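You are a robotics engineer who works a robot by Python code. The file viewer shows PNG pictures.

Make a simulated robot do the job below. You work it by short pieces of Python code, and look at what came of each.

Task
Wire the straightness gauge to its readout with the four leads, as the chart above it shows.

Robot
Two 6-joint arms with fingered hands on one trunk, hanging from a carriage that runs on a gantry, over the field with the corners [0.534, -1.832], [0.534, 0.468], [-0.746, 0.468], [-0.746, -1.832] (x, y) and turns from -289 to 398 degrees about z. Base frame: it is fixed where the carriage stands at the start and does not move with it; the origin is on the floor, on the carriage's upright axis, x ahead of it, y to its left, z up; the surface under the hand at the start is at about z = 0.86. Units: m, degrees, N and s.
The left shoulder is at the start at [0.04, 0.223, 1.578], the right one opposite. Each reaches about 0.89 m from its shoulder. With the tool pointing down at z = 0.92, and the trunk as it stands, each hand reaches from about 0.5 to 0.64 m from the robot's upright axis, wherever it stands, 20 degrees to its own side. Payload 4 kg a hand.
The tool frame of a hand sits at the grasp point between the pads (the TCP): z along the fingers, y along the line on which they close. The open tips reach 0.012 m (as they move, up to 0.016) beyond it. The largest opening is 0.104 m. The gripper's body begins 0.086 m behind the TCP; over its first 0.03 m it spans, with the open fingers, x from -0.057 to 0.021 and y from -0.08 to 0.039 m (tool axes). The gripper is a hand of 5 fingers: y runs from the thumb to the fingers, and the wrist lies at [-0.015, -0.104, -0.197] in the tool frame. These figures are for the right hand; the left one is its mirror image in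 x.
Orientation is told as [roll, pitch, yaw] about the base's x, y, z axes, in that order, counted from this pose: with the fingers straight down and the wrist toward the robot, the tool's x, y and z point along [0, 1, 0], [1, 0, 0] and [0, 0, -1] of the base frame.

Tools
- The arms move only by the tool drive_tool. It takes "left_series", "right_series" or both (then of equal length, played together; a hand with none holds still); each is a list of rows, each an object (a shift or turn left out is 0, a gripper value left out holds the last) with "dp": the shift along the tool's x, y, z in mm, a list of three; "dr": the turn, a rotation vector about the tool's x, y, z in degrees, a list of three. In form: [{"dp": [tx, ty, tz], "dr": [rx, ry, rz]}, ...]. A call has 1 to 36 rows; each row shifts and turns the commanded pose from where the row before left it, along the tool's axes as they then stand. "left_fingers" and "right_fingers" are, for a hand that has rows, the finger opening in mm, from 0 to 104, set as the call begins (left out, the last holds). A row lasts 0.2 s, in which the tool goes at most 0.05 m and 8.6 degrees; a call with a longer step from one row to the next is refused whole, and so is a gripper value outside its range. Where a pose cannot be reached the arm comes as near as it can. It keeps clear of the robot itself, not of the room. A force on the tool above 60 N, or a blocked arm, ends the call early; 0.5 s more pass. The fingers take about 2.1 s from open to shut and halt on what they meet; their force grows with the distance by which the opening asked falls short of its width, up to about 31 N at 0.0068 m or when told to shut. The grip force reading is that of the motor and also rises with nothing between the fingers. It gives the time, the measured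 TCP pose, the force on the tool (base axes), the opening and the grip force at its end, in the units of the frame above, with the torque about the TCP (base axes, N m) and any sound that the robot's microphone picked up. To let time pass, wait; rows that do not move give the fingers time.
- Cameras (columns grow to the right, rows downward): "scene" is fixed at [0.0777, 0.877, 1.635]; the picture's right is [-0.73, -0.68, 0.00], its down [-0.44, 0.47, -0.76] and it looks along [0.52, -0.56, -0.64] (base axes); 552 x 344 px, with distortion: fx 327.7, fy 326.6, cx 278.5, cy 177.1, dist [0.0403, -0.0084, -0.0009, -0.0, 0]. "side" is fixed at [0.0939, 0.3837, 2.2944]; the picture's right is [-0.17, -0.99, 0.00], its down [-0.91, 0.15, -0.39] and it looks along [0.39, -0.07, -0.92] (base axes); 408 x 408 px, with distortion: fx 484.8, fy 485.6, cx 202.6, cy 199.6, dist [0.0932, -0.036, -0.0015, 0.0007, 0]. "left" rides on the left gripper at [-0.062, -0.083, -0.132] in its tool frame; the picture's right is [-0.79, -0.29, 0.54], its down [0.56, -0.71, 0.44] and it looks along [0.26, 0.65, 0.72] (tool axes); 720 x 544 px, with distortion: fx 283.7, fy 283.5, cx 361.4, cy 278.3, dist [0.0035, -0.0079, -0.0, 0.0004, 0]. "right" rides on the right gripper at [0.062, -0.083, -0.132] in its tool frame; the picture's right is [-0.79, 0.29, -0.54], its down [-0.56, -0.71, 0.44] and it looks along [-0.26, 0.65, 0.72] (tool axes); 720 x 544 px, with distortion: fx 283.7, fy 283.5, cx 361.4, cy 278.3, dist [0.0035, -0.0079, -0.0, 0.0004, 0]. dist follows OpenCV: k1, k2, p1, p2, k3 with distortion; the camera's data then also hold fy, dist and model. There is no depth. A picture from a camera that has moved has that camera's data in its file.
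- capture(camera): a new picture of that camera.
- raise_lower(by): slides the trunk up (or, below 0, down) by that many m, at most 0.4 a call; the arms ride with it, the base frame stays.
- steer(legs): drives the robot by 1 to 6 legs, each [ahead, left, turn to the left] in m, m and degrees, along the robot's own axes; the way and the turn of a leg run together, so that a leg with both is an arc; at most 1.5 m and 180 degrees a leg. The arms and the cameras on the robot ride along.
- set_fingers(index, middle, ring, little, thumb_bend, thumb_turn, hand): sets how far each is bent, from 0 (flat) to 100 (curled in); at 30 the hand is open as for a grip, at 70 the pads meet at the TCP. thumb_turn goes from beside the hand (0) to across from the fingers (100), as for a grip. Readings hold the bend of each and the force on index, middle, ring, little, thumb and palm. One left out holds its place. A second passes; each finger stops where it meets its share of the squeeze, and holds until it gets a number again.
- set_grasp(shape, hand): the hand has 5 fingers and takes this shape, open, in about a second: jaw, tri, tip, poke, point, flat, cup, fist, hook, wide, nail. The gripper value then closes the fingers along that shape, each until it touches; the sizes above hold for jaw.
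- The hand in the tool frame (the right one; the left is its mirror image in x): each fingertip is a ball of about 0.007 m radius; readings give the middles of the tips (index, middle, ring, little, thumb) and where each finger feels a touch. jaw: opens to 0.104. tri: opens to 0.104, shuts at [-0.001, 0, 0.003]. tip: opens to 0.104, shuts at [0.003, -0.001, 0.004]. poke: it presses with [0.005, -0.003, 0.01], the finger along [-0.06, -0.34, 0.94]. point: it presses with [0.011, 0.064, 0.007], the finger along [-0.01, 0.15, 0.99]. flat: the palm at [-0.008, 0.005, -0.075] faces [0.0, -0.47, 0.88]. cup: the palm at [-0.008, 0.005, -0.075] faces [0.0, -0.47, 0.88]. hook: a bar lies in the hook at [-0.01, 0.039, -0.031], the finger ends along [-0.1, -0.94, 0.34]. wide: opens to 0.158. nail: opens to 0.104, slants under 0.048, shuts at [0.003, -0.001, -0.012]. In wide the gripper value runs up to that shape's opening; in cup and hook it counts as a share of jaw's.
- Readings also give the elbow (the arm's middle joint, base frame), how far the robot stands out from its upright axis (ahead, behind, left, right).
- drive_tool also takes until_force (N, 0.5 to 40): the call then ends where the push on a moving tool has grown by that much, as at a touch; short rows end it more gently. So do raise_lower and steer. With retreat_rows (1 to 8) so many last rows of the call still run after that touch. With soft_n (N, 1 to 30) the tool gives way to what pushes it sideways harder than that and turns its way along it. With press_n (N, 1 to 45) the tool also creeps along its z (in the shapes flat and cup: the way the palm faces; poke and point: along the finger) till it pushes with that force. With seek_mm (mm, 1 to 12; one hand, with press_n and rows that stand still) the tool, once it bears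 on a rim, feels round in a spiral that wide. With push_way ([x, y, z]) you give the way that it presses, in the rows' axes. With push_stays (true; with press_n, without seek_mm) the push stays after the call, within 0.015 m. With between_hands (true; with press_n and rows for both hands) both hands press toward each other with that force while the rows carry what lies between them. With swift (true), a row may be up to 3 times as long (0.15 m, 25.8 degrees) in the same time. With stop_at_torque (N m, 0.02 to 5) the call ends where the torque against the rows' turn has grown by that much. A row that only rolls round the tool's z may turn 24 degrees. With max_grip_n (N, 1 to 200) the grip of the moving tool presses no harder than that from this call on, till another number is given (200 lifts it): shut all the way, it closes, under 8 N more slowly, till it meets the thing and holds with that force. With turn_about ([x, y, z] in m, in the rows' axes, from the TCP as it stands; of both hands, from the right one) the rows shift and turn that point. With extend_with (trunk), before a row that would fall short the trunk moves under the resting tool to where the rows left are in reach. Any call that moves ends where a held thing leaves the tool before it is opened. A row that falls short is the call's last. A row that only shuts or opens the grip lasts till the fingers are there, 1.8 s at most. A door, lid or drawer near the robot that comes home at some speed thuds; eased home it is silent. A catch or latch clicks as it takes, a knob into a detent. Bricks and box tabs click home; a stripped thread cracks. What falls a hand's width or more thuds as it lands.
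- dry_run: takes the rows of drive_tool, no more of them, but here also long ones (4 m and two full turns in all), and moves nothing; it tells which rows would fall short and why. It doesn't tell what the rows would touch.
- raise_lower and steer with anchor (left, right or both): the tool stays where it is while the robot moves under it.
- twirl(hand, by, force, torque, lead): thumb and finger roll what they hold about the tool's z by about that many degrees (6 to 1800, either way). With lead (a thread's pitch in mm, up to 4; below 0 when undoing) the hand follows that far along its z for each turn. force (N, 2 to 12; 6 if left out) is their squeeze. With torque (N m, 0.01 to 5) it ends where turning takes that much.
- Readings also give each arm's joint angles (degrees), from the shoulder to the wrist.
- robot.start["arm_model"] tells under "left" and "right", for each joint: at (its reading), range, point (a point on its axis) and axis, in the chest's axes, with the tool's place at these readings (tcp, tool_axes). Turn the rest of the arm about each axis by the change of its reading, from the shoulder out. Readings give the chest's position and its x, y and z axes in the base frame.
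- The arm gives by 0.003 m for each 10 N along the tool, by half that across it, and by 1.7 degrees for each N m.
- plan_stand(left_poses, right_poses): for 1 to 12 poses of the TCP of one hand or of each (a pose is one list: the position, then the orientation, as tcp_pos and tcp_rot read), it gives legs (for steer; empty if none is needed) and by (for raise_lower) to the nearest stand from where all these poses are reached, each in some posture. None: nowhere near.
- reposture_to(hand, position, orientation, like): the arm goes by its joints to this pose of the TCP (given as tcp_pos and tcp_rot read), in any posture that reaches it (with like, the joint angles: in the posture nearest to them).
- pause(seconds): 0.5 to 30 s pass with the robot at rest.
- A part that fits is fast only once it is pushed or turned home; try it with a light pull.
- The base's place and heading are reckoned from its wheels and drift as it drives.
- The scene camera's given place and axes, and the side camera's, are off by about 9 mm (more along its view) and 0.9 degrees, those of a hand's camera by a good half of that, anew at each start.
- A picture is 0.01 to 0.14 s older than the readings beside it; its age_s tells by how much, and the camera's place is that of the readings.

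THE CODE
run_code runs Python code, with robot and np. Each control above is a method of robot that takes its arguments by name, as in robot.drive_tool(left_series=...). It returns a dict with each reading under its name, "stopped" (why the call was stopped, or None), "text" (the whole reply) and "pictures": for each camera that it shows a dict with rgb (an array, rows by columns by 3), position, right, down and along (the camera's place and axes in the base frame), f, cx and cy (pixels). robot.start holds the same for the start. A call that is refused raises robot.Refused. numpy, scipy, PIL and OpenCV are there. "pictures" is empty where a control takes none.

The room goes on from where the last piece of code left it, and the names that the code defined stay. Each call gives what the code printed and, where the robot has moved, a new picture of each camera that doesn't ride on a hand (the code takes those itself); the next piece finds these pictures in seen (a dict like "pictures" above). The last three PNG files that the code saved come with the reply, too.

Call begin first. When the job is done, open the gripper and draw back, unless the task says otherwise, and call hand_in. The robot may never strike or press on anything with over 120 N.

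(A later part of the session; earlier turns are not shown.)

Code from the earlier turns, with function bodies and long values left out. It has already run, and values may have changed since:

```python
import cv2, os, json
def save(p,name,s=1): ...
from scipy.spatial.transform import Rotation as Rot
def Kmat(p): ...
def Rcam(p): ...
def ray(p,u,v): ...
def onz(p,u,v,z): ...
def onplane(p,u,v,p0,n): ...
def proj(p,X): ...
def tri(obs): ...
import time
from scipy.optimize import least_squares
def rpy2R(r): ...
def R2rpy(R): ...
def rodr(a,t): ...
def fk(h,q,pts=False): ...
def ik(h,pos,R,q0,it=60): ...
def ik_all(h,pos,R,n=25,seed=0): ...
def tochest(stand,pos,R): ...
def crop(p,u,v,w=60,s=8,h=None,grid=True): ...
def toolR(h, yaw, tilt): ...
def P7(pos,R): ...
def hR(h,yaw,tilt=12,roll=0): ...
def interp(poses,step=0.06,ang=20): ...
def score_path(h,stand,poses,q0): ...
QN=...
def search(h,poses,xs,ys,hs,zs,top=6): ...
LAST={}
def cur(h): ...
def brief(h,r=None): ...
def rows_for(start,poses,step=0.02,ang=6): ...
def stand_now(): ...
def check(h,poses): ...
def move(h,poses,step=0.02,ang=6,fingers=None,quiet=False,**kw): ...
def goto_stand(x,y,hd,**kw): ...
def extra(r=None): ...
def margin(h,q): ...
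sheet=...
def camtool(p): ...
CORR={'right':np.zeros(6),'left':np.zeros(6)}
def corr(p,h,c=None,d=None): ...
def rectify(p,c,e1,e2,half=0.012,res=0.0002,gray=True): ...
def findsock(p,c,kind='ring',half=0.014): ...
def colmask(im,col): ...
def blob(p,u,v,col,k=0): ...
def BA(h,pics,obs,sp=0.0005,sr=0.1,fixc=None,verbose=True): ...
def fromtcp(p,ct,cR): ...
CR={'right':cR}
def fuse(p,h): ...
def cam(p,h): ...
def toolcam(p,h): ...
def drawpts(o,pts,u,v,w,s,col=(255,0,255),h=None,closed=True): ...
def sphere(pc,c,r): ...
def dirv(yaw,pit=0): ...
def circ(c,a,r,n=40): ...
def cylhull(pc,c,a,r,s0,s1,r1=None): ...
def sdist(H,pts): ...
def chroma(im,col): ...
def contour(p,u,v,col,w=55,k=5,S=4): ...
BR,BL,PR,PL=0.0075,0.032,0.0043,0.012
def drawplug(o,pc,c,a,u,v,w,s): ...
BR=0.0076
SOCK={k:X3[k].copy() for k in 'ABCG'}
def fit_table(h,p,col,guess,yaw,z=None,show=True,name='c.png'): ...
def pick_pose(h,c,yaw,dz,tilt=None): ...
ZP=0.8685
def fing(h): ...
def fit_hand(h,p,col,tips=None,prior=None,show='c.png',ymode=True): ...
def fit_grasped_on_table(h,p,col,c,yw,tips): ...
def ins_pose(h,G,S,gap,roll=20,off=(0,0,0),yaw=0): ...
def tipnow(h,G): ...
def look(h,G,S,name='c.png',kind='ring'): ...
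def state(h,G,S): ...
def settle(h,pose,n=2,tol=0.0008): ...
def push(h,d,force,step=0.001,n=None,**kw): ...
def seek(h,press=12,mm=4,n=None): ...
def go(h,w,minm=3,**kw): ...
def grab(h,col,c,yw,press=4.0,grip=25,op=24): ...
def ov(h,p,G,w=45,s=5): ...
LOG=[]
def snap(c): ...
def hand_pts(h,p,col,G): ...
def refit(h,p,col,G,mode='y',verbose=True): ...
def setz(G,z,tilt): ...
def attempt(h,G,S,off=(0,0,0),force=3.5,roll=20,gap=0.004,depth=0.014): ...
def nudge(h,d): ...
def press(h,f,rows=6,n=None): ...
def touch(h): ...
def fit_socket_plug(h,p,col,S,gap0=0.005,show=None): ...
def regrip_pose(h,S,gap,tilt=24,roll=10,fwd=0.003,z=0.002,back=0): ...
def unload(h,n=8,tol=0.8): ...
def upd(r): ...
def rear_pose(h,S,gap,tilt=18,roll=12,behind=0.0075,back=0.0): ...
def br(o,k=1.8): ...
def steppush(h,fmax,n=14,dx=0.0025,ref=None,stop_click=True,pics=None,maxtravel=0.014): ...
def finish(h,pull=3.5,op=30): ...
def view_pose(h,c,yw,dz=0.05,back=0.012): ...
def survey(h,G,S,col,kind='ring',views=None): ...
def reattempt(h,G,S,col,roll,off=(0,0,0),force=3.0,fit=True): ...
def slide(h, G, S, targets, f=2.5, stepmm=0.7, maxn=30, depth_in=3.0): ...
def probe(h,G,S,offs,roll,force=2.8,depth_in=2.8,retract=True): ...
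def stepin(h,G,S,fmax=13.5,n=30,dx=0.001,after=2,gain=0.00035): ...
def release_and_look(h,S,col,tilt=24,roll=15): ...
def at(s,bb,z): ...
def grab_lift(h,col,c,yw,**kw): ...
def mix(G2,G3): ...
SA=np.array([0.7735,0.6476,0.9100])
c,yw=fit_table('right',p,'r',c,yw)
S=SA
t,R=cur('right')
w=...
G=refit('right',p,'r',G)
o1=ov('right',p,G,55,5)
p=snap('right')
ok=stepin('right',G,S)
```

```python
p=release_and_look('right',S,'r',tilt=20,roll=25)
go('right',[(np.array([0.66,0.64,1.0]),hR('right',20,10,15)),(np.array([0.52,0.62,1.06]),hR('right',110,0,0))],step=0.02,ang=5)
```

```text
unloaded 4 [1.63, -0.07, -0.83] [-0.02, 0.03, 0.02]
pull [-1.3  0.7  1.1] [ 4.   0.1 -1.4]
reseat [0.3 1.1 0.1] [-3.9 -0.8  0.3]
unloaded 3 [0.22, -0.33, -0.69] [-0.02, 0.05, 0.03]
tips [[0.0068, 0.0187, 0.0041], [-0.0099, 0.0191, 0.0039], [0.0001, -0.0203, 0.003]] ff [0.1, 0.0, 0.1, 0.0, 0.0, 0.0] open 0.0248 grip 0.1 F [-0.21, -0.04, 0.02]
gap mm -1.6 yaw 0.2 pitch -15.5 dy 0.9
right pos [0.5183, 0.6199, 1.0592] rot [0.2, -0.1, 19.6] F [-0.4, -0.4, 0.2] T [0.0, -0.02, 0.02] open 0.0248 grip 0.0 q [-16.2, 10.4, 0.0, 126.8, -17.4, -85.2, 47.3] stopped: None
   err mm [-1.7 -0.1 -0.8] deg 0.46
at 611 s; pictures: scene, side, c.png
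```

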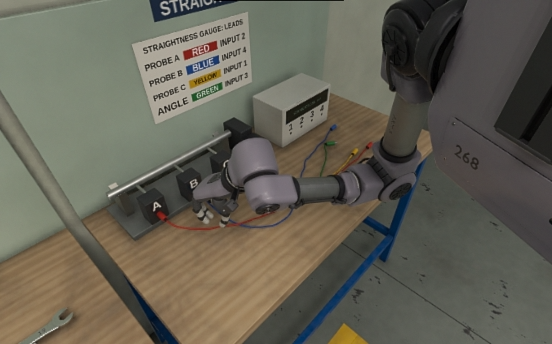

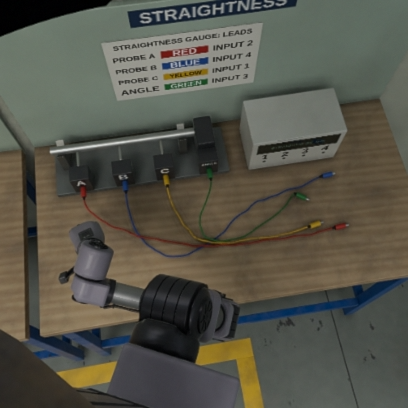

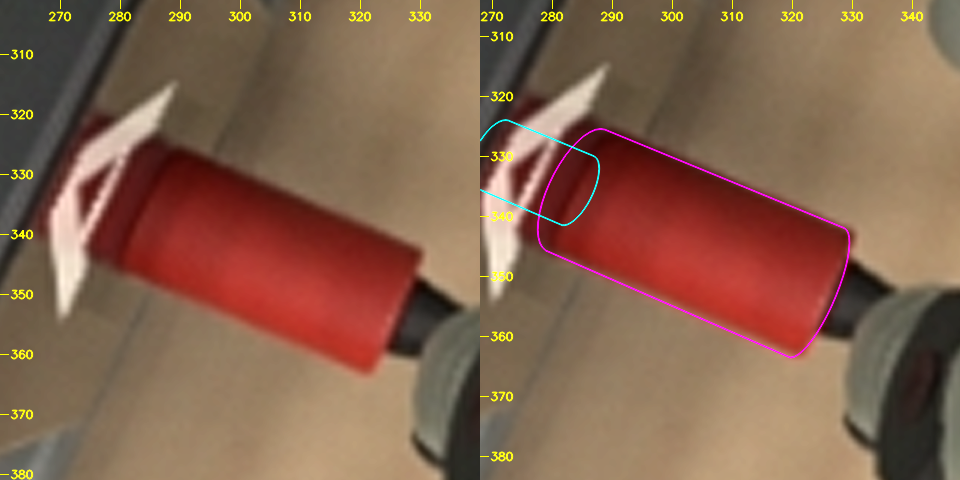

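```python
s=seen['side'];save(crop(s,320,195,50,10),'c.png')
ends={}
for n,(A_,B_) in dict(b=((323,176.5),(337,173.5)),g=((296,194),(308,200)),y=((309,224.5),(323,221)),r=((335,227),(349,226))).items():
    A=onz(s,*A_,.8685)+[-0.0065,-0.001,0];B=onz(s,*B_,.8685)+[-0.0065,-0.001,0];ends[n]=((A+B)/2,np.degrees(np.arctan2(*(B-A)[1::-1])));print(n,ends[n])
SY={'1':0.068,'2':0.001,'3':-0.066,'4':-0.133};dest=dict(b='4',g='3',r='2',y='1')
TILT=5;GL=(np.array([-0.003,0,0.0033]),np.array([-np.cos(np.radians(5)),0,np.sin(np.radians(5))]))
paths={}
for n,(c_,y_) in ends.items():
    S_=np.array([0.7735,SY[dest[n]],0.9097])
    paths[n]=interp([pick_pose('left',c_,y_,0.002),pick_pose('left',c_,y_,0.07),ins_pose('left',GL,S_,0.07,roll=15,yaw=-15,off=(0,0,0.02)),ins_pose('left',GL,S_,0.04,roll=28),ins_pose('left',GL,S_,-0.03,roll=28)],0.1,25)
res=[];t0=time.time()
for x in [0.05,0.12,0.19,0.26]:
  for y in [-0.55,-0.45,-0.35,-0.25]:
    for hd in [-40,-30,-20,-10,0]:
      for z in [1.42,1.48,1.54]:
        ms=[]
        for n in paths:
            m=score_path('left',(x,y,hd,z),paths[n],QN['left'][0])[0];ms.append(round(m))
            if m<0: break
        res.append((min(ms),ms,x,y,hd,z))
for a_ in sorted(res)[::-1][:10]: print(a_)
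print(time.time()-t0)
```

```text
b (array([ 0.7057, -0.1408,  0.8685]), np.float64(-86.51796014300001))
g (array([ 0.6451, -0.033 ,  0.8685]), np.float64(-129.44019226275512))
y (array([ 0.5529, -0.0543,  0.8685]), np.float64(-84.79487897233234))
r (array([ 0.5277, -0.1297,  0.8685]), np.float64(-95.08660836395447))
(25, [28, 38, 25, 26], 0.19, -0.35, -20, 1.54)
(23, [27, 29, 23, 27], 0.12, -0.35, -20, 1.48)
(22, [23, 28, 22, 30], 0.05, -0.25, -40, 1.48)
(22, [22, 29, 27, 23], 0.26, -0.45, 0, 1.48)
(21, [30, 26, 21, 26], 0.12, -0.25, -40, 1.54)
(20, [34, 40, 20, 20], 0.26, -0.45, -10, 1.54)
(20, [27, 34, 32, 20], 0.12, -0.25, -30, 1.54)
(20, [21, 23, 28, 20], 0.12, -0.25, -30, 1.48)
(18, [24, 27, 18, 22], 0.19, -0.35, -20, 1.48)
(18, [18, 21, 24, 19], 0.12, -0.35, -10, 1.42)
4.318096160888672
at 611 s; pictures: c.png
```

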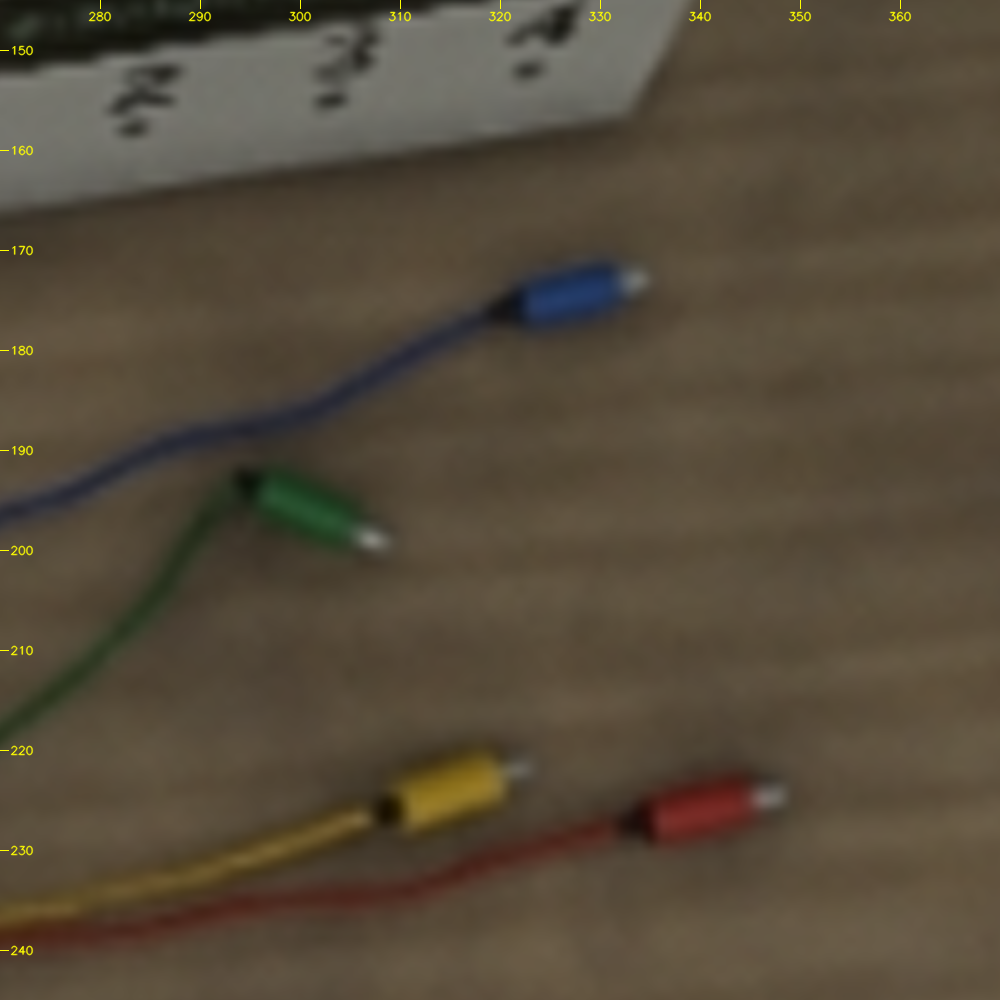

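```python
upd(robot.raise_lower(by=0.04))
r=upd(robot.steer(legs=[[0,0,-86.0]]));print(r['robot x, y, heading'],r['stopped'])
goto_stand(0.17,-0.34,-22);extra();brief('left');brief('right')
r=upd(robot.set_grasp(shape='tri',hand='left'))
r=upd(robot.drive_tool(left_series=[{}]*3,left_fingers=24))
save(snap('left'),'l.png',1.5);print(stand_now())
```

```text
[0.0275, 0.4657, -20.0] None
stand [0.1732, -0.3386, -21.2] None

left pos [0.5556, -0.1047, 1.0833] rot [0.0, 0.0, -21.3] F [-0.5, -0.7, -0.1] T [0.03, 0.0, 0.0] open 0.1037 grip 0.1 q [-51.5, 47.8, 0.0, 135.4, 1.5, -46.4, 46.7] stopped: None
right pos [0.3701, -0.8176, 1.1004] rot [0.2, -0.1, -65.8] F [-0.2, 1.3, 0.8] T [0.0, 0.02, 0.01] open 0.0248 grip 0.0 q [-16.2, 10.5, 0.0, 126.9, -17.3, -85.3, 47.4] stopped: None
(0.1733, -0.3387, -21.2, 1.5228)
at 624 s; pictures: scene, side, l.png
```

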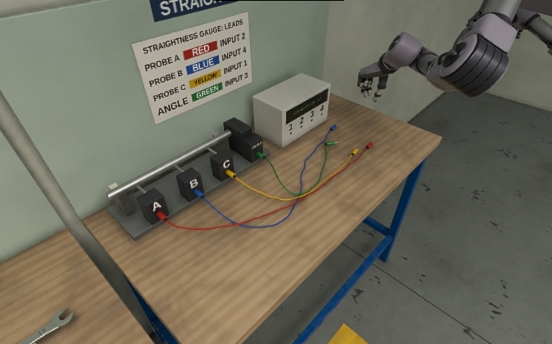

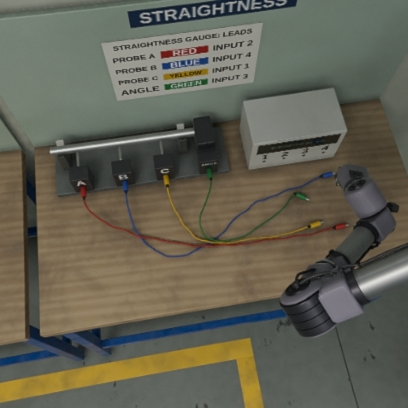

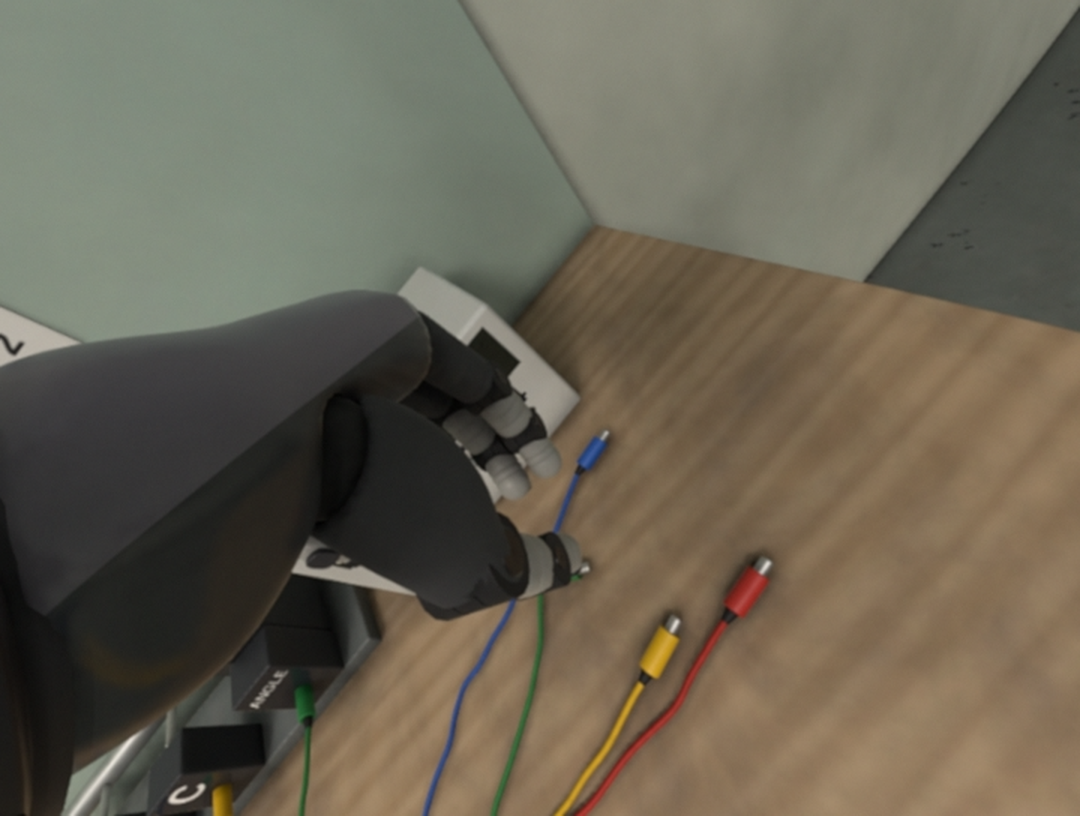

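```python
views=[([0.58,0.0,1.0],hR('left',-105,0,0)),([0.62,0.10,0.95],hR('left',-100,0,-10)),([0.62,0.05,0.97],hR('left',-70,10,-15)),([0.63,-0.02,0.94],hR('left',-55,0,-10)),([0.60,-0.08,1.0],hR('left',-45,-8,5)),([0.66,-0.10,0.94],hR('left',-30,15,-5)),([0.65,-0.13,0.96],hR('left',0,25,10)),([0.66,-0.05,0.95],hR('left',0,20,35)),([0.64,0.04,0.96],hR('left',-10,15,25)),([0.60,0.03,1.02],hR('left',-60,20,20))]
views=[(np.array(p),R) for p,R in views]
CALL=[]
for i,v in enumerate(views):
    m=check('left',[v])
    if m[0]<4: print('skip',i,m);continue
    go('left',v,step=0.02,ang=5,quiet=True);upd(robot.pause(seconds=0.6));CALL.append(snap('left'))
save(sheet(CALL[:6],3),'s1.png');save(sheet(CALL[6:],2),'s2.png');print(len(CALL))
```

```text
skip 1 (-1, array([-52.,  52.,   0.,  99., -21., -13.,  79.]))
left pos [0.6618, -0.0498, 0.9476] rot [-19.9, 35.0, 89.9] F [-0.6, 1.1, 0.4] T [-0.04, -0.02, 0.03] open 0.0225 grip 0.0 q [-20.6, 28.3, 0.0, 100.8, 15.9, -66.6, 131.3] stopped: None
   err mm [ 1.8  0.2 -2.4] deg 0.18
skip 9 (-1, array([-57.,  69.,   0., 109.,  16., -31., 123.]))
8
at 643 s; pictures: scene, side, s2.png
```

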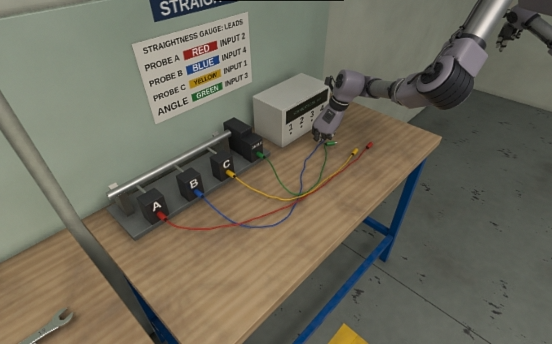

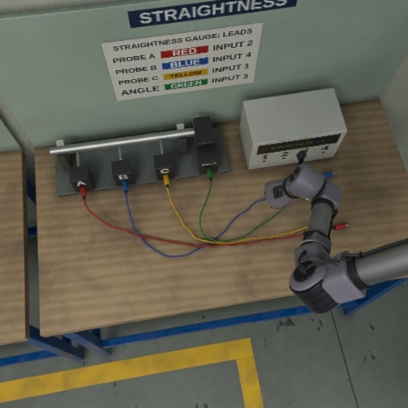

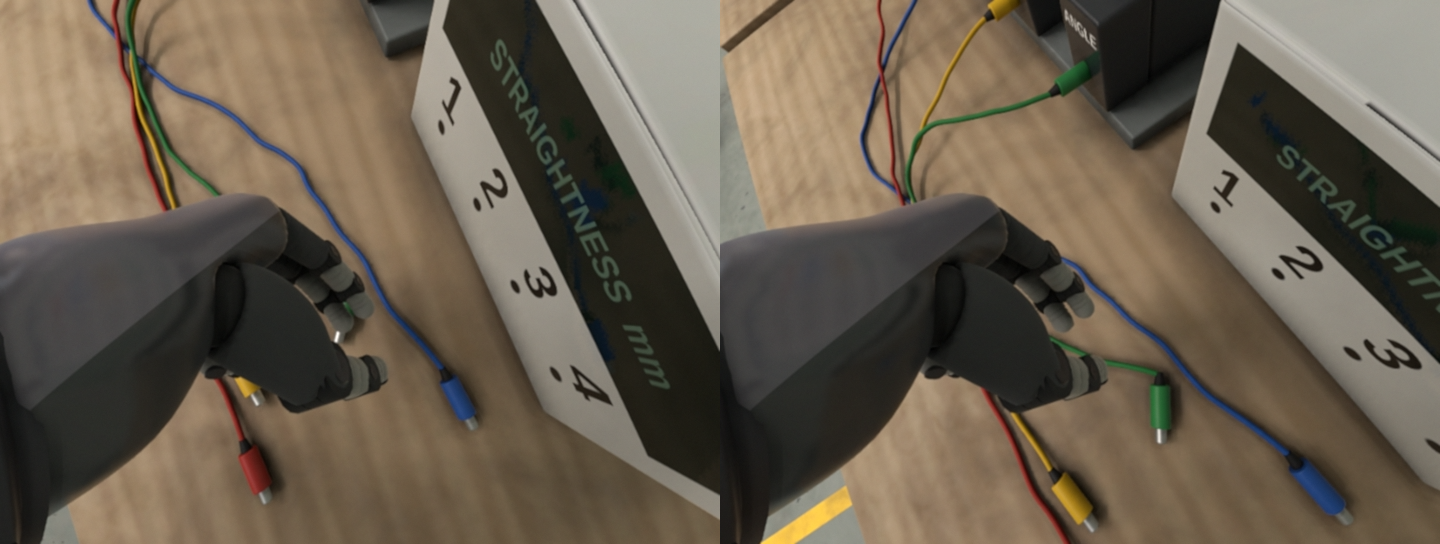

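```python
CR['left']=Rot.from_matrix([camtool(p)[1] for p in CALL]).mean().as_matrix()
print(np.mean([camtool(p)[0] for p in CALL],0))
# hand mask: pixels that do not change between views
stk=np.array([cv2.GaussianBlur(p['rgb'],(0,0),1.5) for p in CALL]).astype(float)
HM=np.zeros((544,720),np.uint8);cv2.fillPoly(HM,[np.array([(0,238),(150,212),(250,188),(285,205),(345,260),(378,300),(376,325),(355,340),(392,360),(392,392),(300,418),(270,395),(205,385),(60,520),(50,544),(0,544)])],1)
guess={k:np.array([0.7735,y,0.9097]) for k,y in SY.items()};guess.update({k:ends[k][0]+dirv(ends[k][1])*-0.006 for k in ends})
def collect(h,pics,guess,half=0.02):
    obs=[];pat=[]
    for i,p in enumerate(pics):
        pc=cam(p,h)
        for n,X in guess.items():
            u,v=proj(pc,X)[0];rad=10 if n in '1234' else 26
            if (X-pc['position'])@pc['along']<0.03 or not(rad<u<720-rad and rad<v<544-rad): continue
            if HM[max(0,int(v-rad)):int(v+rad),max(0,int(u-rad)):int(u+rad)].any(): continue
            if n in '1234':
                if pc['position'][0]>0.75: continue
                uv,mx,Y=findsock(pc,X,'dot',half)
                if mx>0.88: obs.append((i,n,uv,1.0))
                else: print('weak',i,n,round(mx,2))
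            else:
                ct_=contour(p,u,v,n,k=7)
                f=lambda x: sdist(cylhull(pc,np.array([x[0],x[1],ZP]),dirv(x[2]*1000),BR*(1+x[3]*10),-BL/2*(1+x[3]*10),BL/2*(1+x[3]*10)),ct_)
                g=onz(pc,*ct_.mean(0),ZP);s_=least_squares(f,[g[0],g[1],ends[n][1]/1000,0],loss='soft_l1',f_scale=0.5,x_scale=0.001,jac='3-point')
                if np.abs(f(s_.x)).mean()<0.7: obs.append((i,n,proj(pc,[s_.x[0],s_.x[1],ZP])[0],0.6))
                else: print('weak',i,n,np.abs(f(s_.x)).mean().round(2))
    return obs
obsL=collect('left',CALL,guess,0.016)
from collections import Counter
cnt=Counter(o[1] for o in obsL);print(cnt);obsL=[o for o in obsL if cnt[o[1]]>1]
cL,XL=BA('left',[fuse(p,'left') for p in CALL],obsL)
```

```text
[-0.0613 -0.082  -0.1329]
weak 2 g 4.29
weak 3 g 2.57
weak 4 y 1.57
weak 7 b 0.96
Counter({'3': 8, '4': 7, 'b': 7, '1': 7, '2': 7, 'g': 3, 'r': 3, 'y': 2})
cost 8.9 n 44 rms 0.18 c mm [ 1.8 -0.   0.4] deg [ 0.12 -0.47 -0.05] sd [1.  0.9 1.2] [0.18 0.16 0.2 ]
D rms 0.24 0.023
1 [0.774  0.0685 0.9089] [0.7 0.6 1. ]
2 [0.774  0.0035 0.9088] [0.6 0.5 0.9]
3 [ 0.7741 -0.0616  0.9087] [0.7 0.5 0.9]
4 [ 0.7743 -0.1268  0.9084] [0.7 0.7 1. ]
b [ 0.7108 -0.1325  0.8686] [0.7 0.6 1. ]
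g [ 0.6508 -0.0313  0.8694] [0.8 0.5 1.4]
r [ 0.5316 -0.1256  0.868 ] [0.9 0.8 1.2]
y [ 0.55   -0.0509  0.8679] [0.8 0.7 1.6]
at 643 s; pictures: none, as the robot has not moved
```

```python
CORR['left']=cL
for k in '1234': SOCK[k]=np.array([0.7741,XL[k][1],0.9096])
c,yw=np.array([*XL['b'][:2],ZP]),-86
w=[(np.array([0.66,-0.06,0.97]),hR('left',-45,8,10)),view_pose('left',c+[-0.015,0,0],yw,0.08),view_pose('left',c,yw)]
print(check('left',w+[pick_pose('left',c,yw,0.002)]))
go('left',w,step=0.015,ang=4,fingers=24,quiet=True);upd(robot.pause(seconds=0.6))
p=snap('left');c,yw=fit_table('left',p,'b',c,yw)
pc=toolcam(p,'left');o=crop(p,360,330,60,6)
for i in (0,1,4): drawpts(o,sphere(pc,LAST['left_fingertips'][i],0.007),360,330,60,6)
save(o,'c2.png');save(p,'l.png')
```

```text
(np.float64(31.922021820711805), array([ -6.,  12.,   0.,  75.,  -4., -34.,  34.]))
plug b [ 0.7119 -0.1327  0.8685] -84.9 res 0.25
at 649 s; pictures: scene, side, c.png, c2.png, l.png
```

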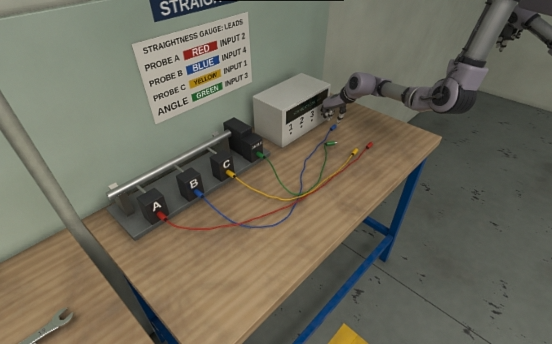

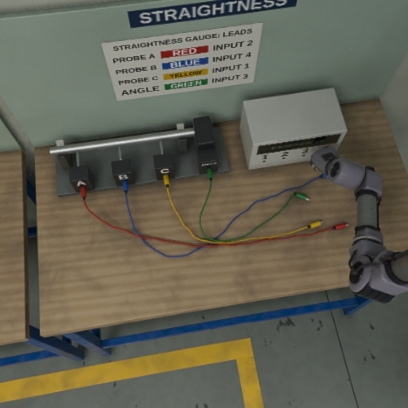

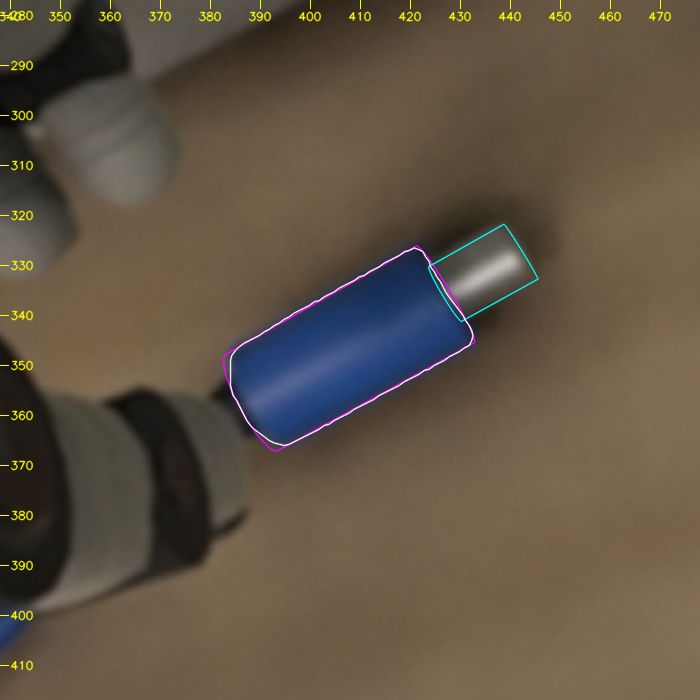

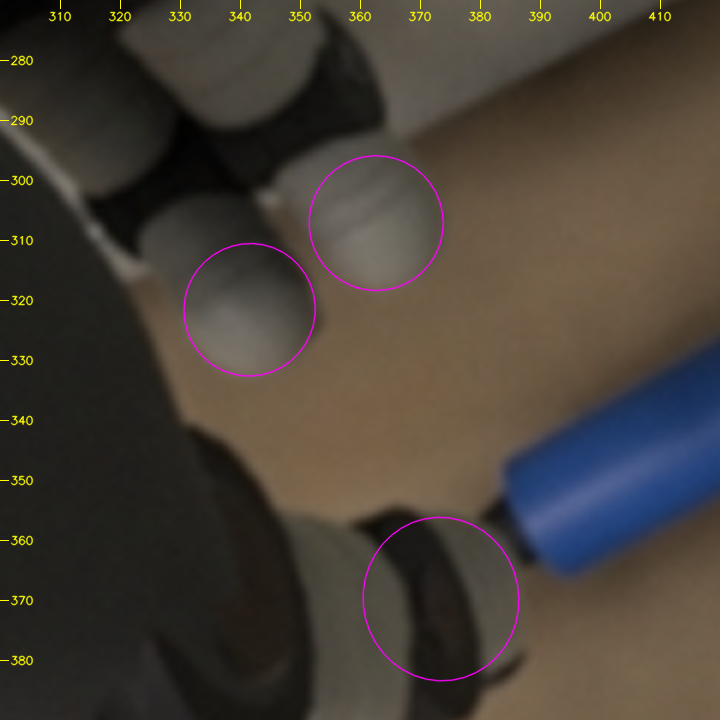

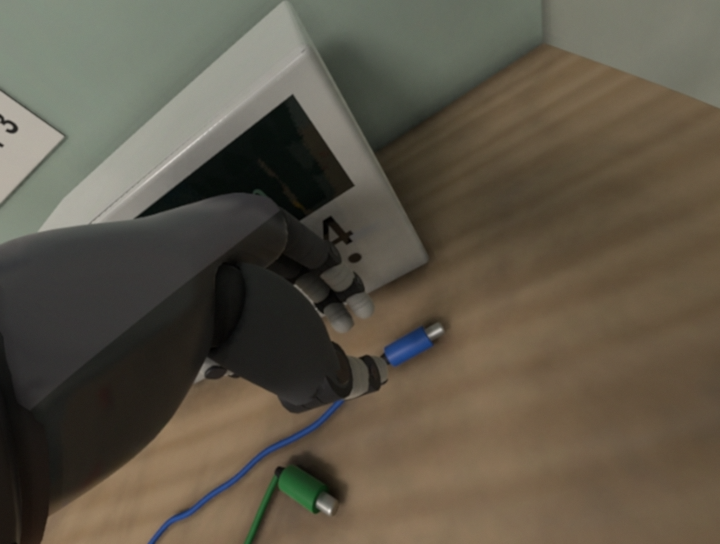

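```python
TILT=4.5;FWD=0.0032
G=grab_lift('left','b',c,yw,press=4.5)
```

```text
left pos [0.7099, -0.1272, 0.8977] rot [-4.7, -0.3, 4.7] F [0.2, -0.9, 0.4] T [-0.02, 0.0, 0.01] open 0.0225 grip 0.1 q [-7.8, 12.6, 0.0, 82.0, -4.1, -39.6, 35.6] stopped: None
   err mm [-1.7  2.4 -0.8] deg 0.53
on table c [ 0.6 -0.8 13. ] axis yaw -0.6 tilt 4.3 tip [-27.3  -1.1  15.1] dists [np.float64(22.3), np.float64(21.4), np.float64(21.7)]
left joints allow a turn about the tool's z of: [110.0, -120.0]
stopped in row 7 (left hand): the force on the tool changed by as much as was asked; the commanded pose now lies on the row's line, as far along as the tool got
left pos [0.7118, -0.1289, 0.8731] rot [-4.2, 0.1, 4.9] F [-0.5, 0.7, 1.1] T [0.02, 0.0, 0.02] open 0.0225 grip 0.1 q [-5.7, 11.5, 0.0, 75.0, -5.7, -35.0, 35.9] stopped: stopped in row 7 (left hand): the force on the tool changed by as much as was asked; the commanded pose now lies on the row's line, as far along as the tool got
tips [[-0.0071, 0.0193, 0.0041], [0.0101, 0.0181, 0.0029], [-0.0006, -0.0203, 0.0034]] ff [0.0, 2.8, 0.1, 0.1, 1.5, 0.1] open 0.0225 grip 0.0 F [-0.32, 0.45, 3.58]
left pos [0.7123, -0.129, 0.8728] rot [-4.2, -0.1, 4.9] F [-0.8, 0.9, 3.7] T [0.05, -0.01, 0.0] open 0.0225 grip 0.0 q [-5.6, 11.4, 0.0, 74.8, -6.1, -34.8, 36.1] stopped: None
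tips [[-0.0064, 0.0113, 0.004], [0.0097, 0.0131, 0.0025], [0.0008, -0.0116, 0.0029]] ff [13.1, 12.1, 0.1, 0.1, 23.8, 0.0] open 0.0082 grip 24.8 F [0.49, 0.11, 3.26]
left pos [0.7125, -0.1285, 0.8726] rot [-4.5, 0.0, 4.8] F [0.6, 0.6, 2.7] T [0.01, -0.05, 0.02] open 0.0082 grip 24.8 q [-5.6, 11.4, 0.0, 74.7, -5.9, -34.8, 36.0] stopped: None
left joints allow a turn about the tool's z of: [110.0, -120.0]
on table c [-2.1  0.1  4.3] axis yaw -0.8 tilt 4.5 tip [-30.   -0.3   6.5] dists [np.float64(11.3), np.float64(12.9), np.float64(11.8)]
touch [[-0.0059, 0.0077, 0.0048], [0.0104, 0.0074, 0.0041], None, None, [0.0008, -0.0079, 0.0024]]
tips [[-0.0063, 0.0113, 0.0047], [0.0098, 0.012, 0.0032], [0.0, -0.0117, 0.0028]] ff [13.3, 10.0, 0.1, 0.0, 23.2, 0.1] open 0.0075 grip 25.3 F [0.54, 0.58, 0.02]
touch [[-0.0073, 0.0085, 0.0048], [0.0098, 0.0083, 0.0027], None, None, [0.0004, -0.0078, 0.004]]
refit y c [-3.  -0.4  4.3] yaw 0.7 tilt 4.5 tip [-31.   -0.    6.5] px 0.28
at 660 s; pictures: scene, side, s.png
```

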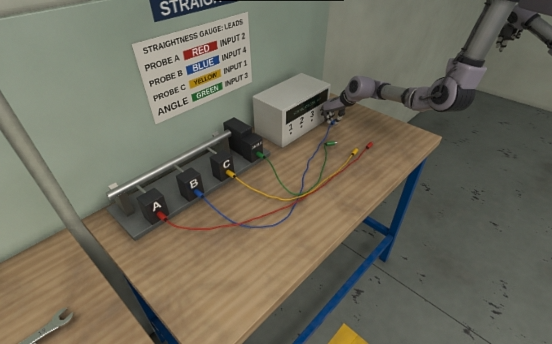

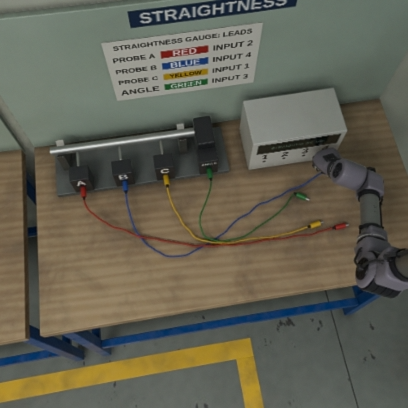

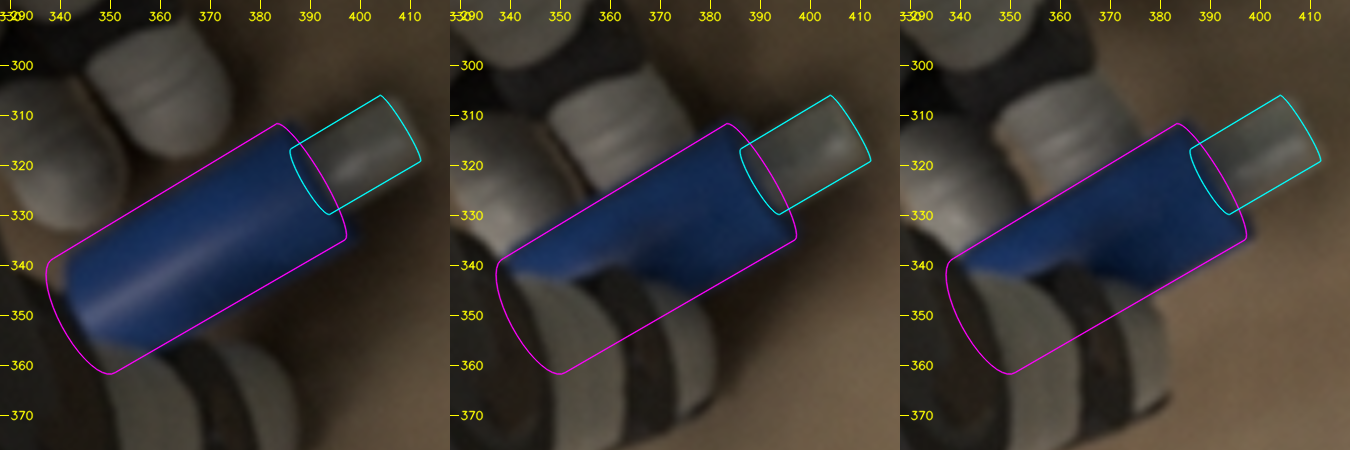

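```python
T=[]
for k in range(4):
    upd(robot.pause(seconds=1.5));print(LAST['left_opening'],LAST['left_finger forces']);T.append([LAST['left_touch'][i] for i in (0,1,4)])
print(np.mean(T,0)*1000)
p=snap('left');refit('left',p,'b',G);save(br(np.hstack([ov('left',LOG[-2],G,45,6),ov('left',p,G,45,6)])),'c.png')
```

```text
0.0075 [13.3, 10.0, 0.1, 0.0, 23.3, 0.0]
0.0076 [14.5, 11.0, 0.1, 0.0, 25.3, 0.0]
0.0076 [14.5, 11.0, 0.0, 0.0, 25.4, 0.1]
0.0076 [14.5, 10.9, 0.1, 0.1, 25.4, 0.0]
[[-6.675  7.975  4.875]
 [ 9.85   8.025  2.9  ]
 [ 0.6   -7.9    3.275]]
refit y c [-2.7 -0.3  4.3] yaw 0.3 tilt 4.5 tip [-30.6  -0.1   6.5] px 0.32
at 666 s; pictures: scene, side, c.png
```

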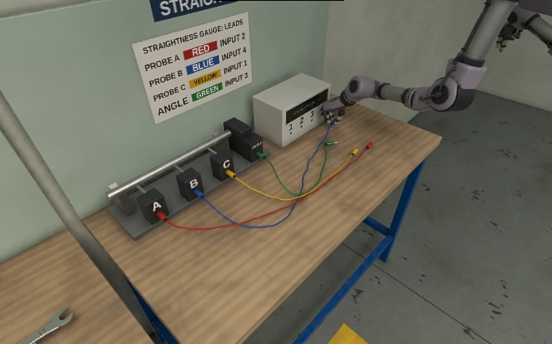

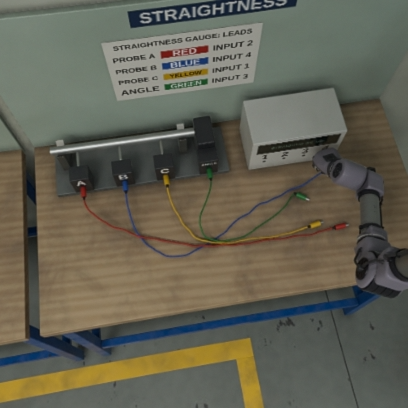

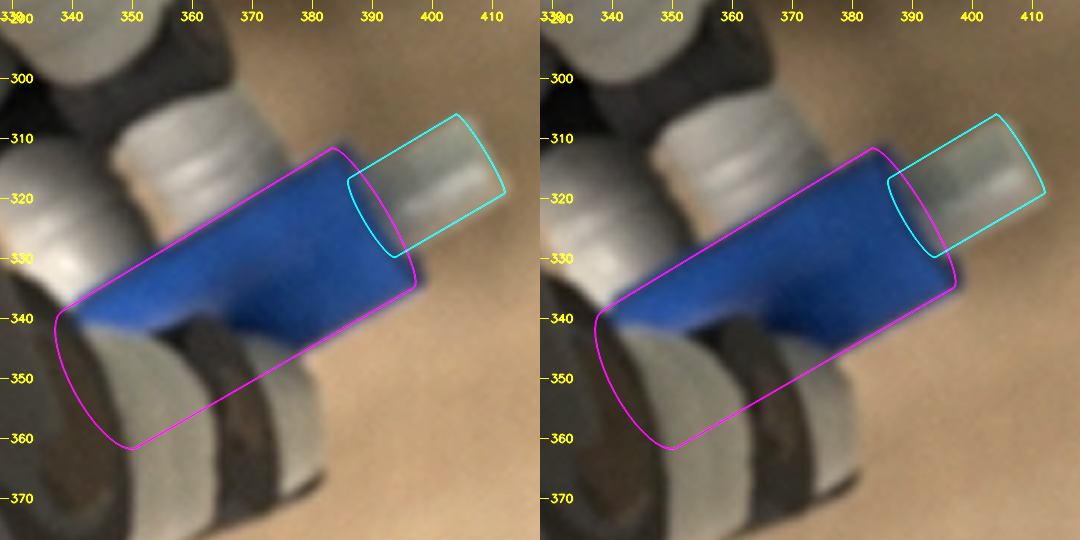

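```python
G=setz(G,0.0040,5.0);S=SOCK['4'];t,R=cur('left')
w=[(t+[-0.035,0,0.02],R),(np.array([0.665,-0.13,0.925]),hR('left',-45,TILT,10)),ins_pose('left',G,S,0.075,roll=20,yaw=-10)]
print(check('left',w+[ins_pose('left',G,S,0.05,roll=30),ins_pose('left',G,S,-0.025,roll=30)]))
go('left',w,step=0.01,ang=3.5,quiet=True)
V=survey('left',G,S,'b',kind='dot',views=[dict(gap=0.075,roll=20,yaw=-10),dict(gap=0.055,roll=30)]);p=V[-1][0]
G2=refit('left',p,'b',G)
go('left',ins_pose('left',G2,S,0.03,roll=30),step=0.005,quiet=True,until_force=3);upd(robot.pause(seconds=0.5));p=snap('left');G2=refit('left',p,'b',G2)
save(np.hstack([crop(q,*uv,45,4) for q,uv,X in V]+[br(ov('left',p,G2,45,4),1.4)]),'c.png');save(p,'l.png')
```

```text
(np.float64(25.28956908041915), array([ 14.,  14.,   0.,  65.,   6., -78., 109.]))
{'gap': 0.075, 'roll': 20, 'yaw': -10} [ 0.7741 -0.1272  0.9086] 0.98
{'gap': 0.055, 'roll': 30} [ 0.7741 -0.1266  0.9032] 0.94
tips [[-0.0068, 0.0118, 0.0039], [0.0102, 0.0114, 0.003], [0.0, -0.0127, 0.0027]] ff [14.8, 10.1, 0.0, 0.1, 25.2, 0.0] open 0.008 grip 24.8 F [0.05, -0.13, -0.39]
touch [[-0.0058, 0.0079, 0.0053], [0.0098, 0.0074, 0.0031], None, None, [-0.0001, -0.0086, 0.0029]]
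refit y c [-3.  -0.5  4. ] yaw 0.9 tilt 5.0 tip [-30.9  -0.    6.4] px 0.41
refit y c [-2.9 -0.6  4. ] yaw 1.7 tilt 5.0 tip [-30.8   0.3   6.4] px 0.45
at 677 s; pictures: scene, side, c.png, l.png
```

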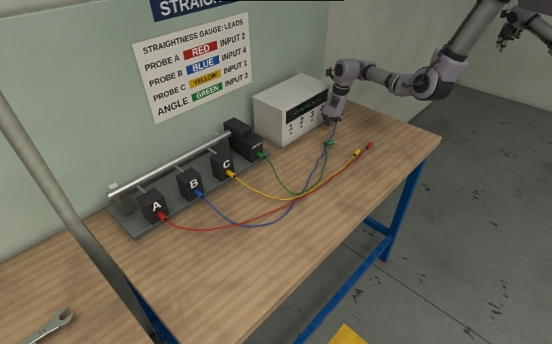

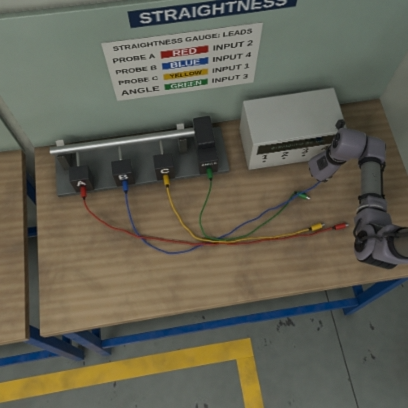

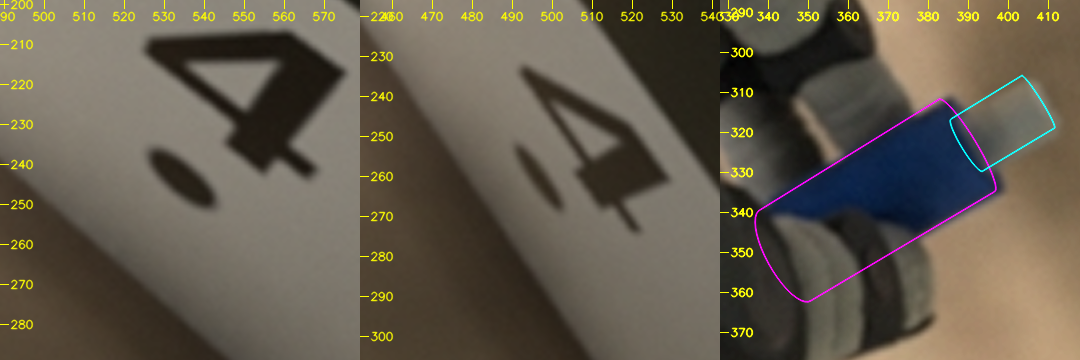

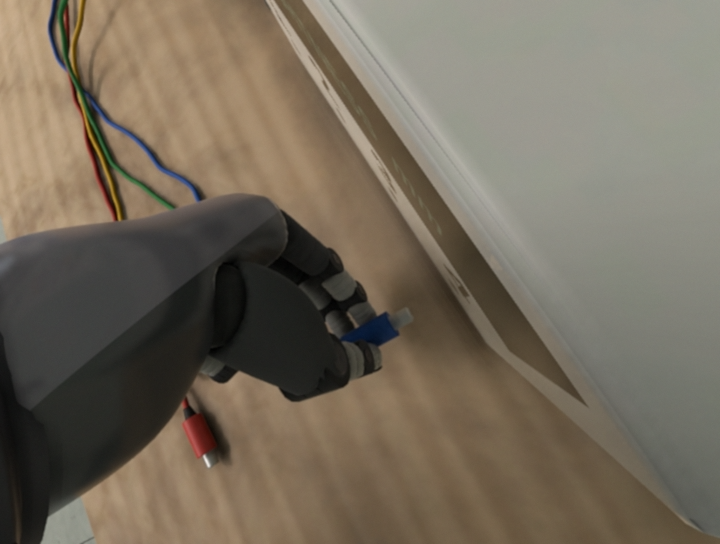

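```python
G=mix(G,G2)
r=go('left',ins_pose('left',G,S,0.006,roll=30),step=0.004,quiet=True,until_force=3);upd(robot.pause(seconds=0.5));state('left',G,S)
if not r['stopped']:
    ok=probe('left',G,S,[(0,0),(0,1.4),(0,-1.4),(-1.3,0),(1.3,0)],30,depth_in=1.7);print(ok)
```

```text
tip-socket mm [-5.4  0.7 -0.8] ang [0.1 0. ] F [0.4, 0.34, -0.26] [-0.3, -0.1, -0.6] T [0.02, 0.01, -0.02] ff [14.8, 10.2, 0.1, 0.0, 25.1, 0.0]
(0, 0) start [-3.7 -0.3  0.7] end [ 1.7 -0.5 -0.8] F [-0.7  0.1  0.8] op 0.0085
(0, 1.4) start [-3.9  0.2  1.1] end [ 1.6  1.2 -0.1] F [-0.7  0.3  0.4] op 0.0086
(0, -1.4) start [-4.4  0.7 -0.8] end [-1.5 -0.2 -3.1] F [-1.4  0.4 -0.6] op 0.0076
(-1.3, 0) start [-4.  -1.  -1.3] end [-0.8  0.  -0.4] F [-1.9  0.  -0.3] op 0.0077
(1.3, 0) start [-4.4  1.1  0.8] end [1.  1.1 0.2] F [ 0.2 -0.1  0.9] op 0.0077
False
at 706 s; pictures: scene, side
```

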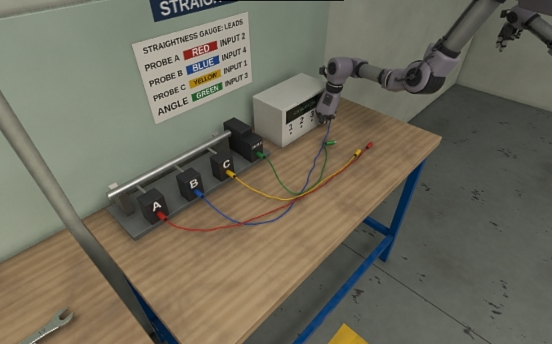

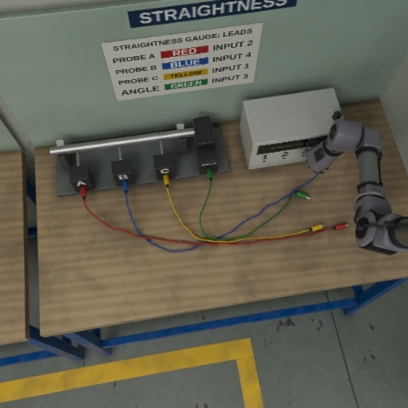

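```python
def stepin(h,G,S,fmax=13.5,n=30,dx=0.001,after=2,gain=0.00035,d0=2.3):
    snapped=False;m=0
    for k in range(n):
        F=np.array(LAST[h+'_mean force']);lat=np.clip(F[1:]*gain,-0.0008,0.0008)
        r=nudge(h,[dx,lat[0],lat[1]]);F=np.array(LAST[h+'_mean force']);o=(tipnow(h,G)[0]-S)*1000
        print(k,o.round(1),F.round(1),LAST[h+'_wrist_torque'],LAST[h+'_opening'],[LAST[h+'_finger forces'][i] for i in (0,1,4,5)],r['stopped'] or '')
        if 'snap' in r['text'] or 'click' in r['text']: snapped=True
        if snapped:
            m+=1
            if m>after and F[0]<-9: break
        if F[0]<-5.5 and o[0]<d0: print('no depth');break
        if F[0]<-fmax or r['stopped'] or o[0]>15.5 or LAST[h+'_opening']<0.005: break
    return snapped
ok=stepin('left',G,S);print(ok);touch('left')
```

```text
0 [1.3 0.8 0.3] [-0.8  0.6  0.6] [0.02, -0.04, -0.02] 0.0077 [14.3, 9.9, 24.3, 0.0] 
1 [1.9 1.  0.4] [-2.1  0.4  0.6] [0.01, -0.02, -0.01] 0.0076 [15.0, 8.9, 24.6, 0.1] 
2 [2.3 1.2 0.8] [-2.5  0.4  0.4] [-0.02, -0.02, 0.0] 0.0077 [14.8, 8.8, 24.0, 0.1] 
3 [1.8 1.4 1.1] [-3.  -0.4  0.1] [0.03, 0.01, -0.03] 0.0077 [14.3, 9.1, 24.1, 0.0] 
4 [3.2 1.2 0.4] [-4.1 -0.   0.3] [0.0, 0.0, -0.02] 0.0077 [14.4, 9.1, 24.3, 0.1] 
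5 [3.5 1.3 0.3] [-4.9 -0.   0.2] [-0.03, -0.06, -0.04] 0.0077 [14.2, 9.2, 24.4, 0.1] 
6 [5.7 2.8 0.1] [-4.8 -0.1  0.8] [0.04, 0.0, -0.02] 0.0077 [14.3, 9.0, 24.6, 0.1] 
7 [ 6.   3.1 -0.1] [-5.9 -0.3  1. ] [-0.03, 0.02, -0.05] 0.0077 [13.9, 9.0, 25.2, 0.0] 
8 [7.1 2.3 0.5] [-6.3  0.1  0.5] [0.02, -0.01, -0.02] 0.0077 [14.6, 9.0, 24.4, 0.0] 
9 [7.5 2.  0.5] [-7.   0.8  0.1] [0.02, 0.03, -0.03] 0.0077 [14.9, 9.0, 24.1, 0.1] 
10 [7.5 1.1 0.9] [-9.1  0.2  0.7] [0.02, 0.01, 0.0] 0.0077 [14.5, 9.0, 24.5, 0.0] 
11 [7.7 1.  0.7] [-9.3 -0.   1. ] [0.02, 0.03, -0.04] 0.0079 [14.6, 8.9, 25.0, 0.1] 
12 [8.  0.8 0.9] [-10.2   0.3   0.5] [-0.04, -0.01, -0.03] 0.0079 [14.9, 9.0, 24.9, 0.0] 
13 [8.3 1.4 0.8] [-10.8   0.1   0.5] [-0.02, 0.01, -0.02] 0.0079 [14.7, 9.1, 24.9, 0.0] 
14 [ 8.3  1.5 -0.5] [-13.3  -0.8   2.3] [0.0, 0.0, -0.05] 0.008 [13.4, 8.8, 25.3, 0.0] 
>>>  heard: snap
15 [10.7  1.   0.6] [-9.3  0.  -0.4] [-0.02, 0.02, 0.0] 0.008 [14.7, 8.8, 24.2, 0.0] 
16 [11.4  0.1  1.4] [-10.1   0.   -0.1] [0.0, 0.03, 0.0] 0.008 [14.7, 8.9, 24.2, 0.0] 
17 [11.5  0.   1.1] [-11.3  -0.3   0.2] [0.01, 0.02, -0.01] 0.008 [14.9, 8.8, 24.6, 0.0] 
True
touch [[-0.0056, 0.0078, 0.0047], [0.0103, 0.0075, 0.0033], None, None, [-0.0003, -0.0091, 0.0033]]
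at 722 s; pictures: scene, side
```

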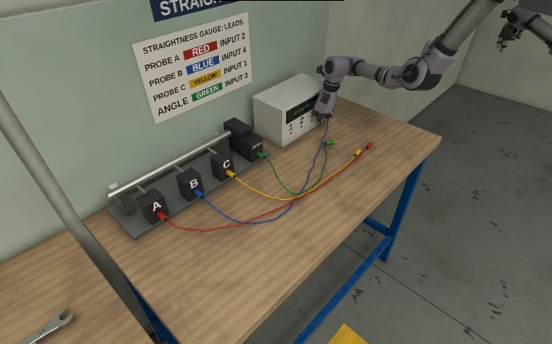

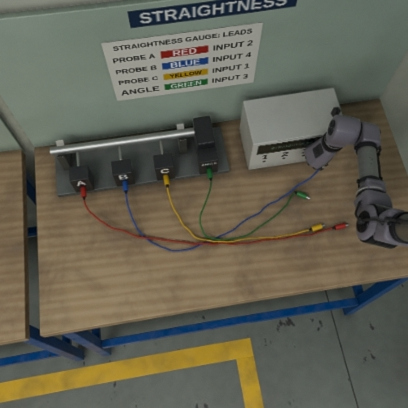

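```python
p=release_and_look('left',S,'b',tilt=24,roll=20);save(p,'l.png',1.5)
```

```text
unloaded 3 [-0.83, 0.0, -0.54] [0.0, 0.03, -0.02]
pull [0.  0.3 0.6] [ 2.5 -0.2 -1.6]
reseat [0.6 0.7 0.1] [-3.5 -1.1  0.2]
unloaded 3 [-0.14, 0.27, -0.62] [0.02, 0.03, 0.01]
tips [[-0.0075, 0.019, 0.0036], [0.01, 0.0188, 0.0039], [0.0006, -0.0202, 0.0026]] ff [0.1, 0.1, 0.0, 0.0, 0.0, 0.0] open 0.0251 grip 0.2 F [-0.05, 0.09, -0.22]
gap mm -0.1 yaw -0.5 pitch -1.0 dy -0.6
at 740 s; pictures: scene, side, c.png, l.png
```

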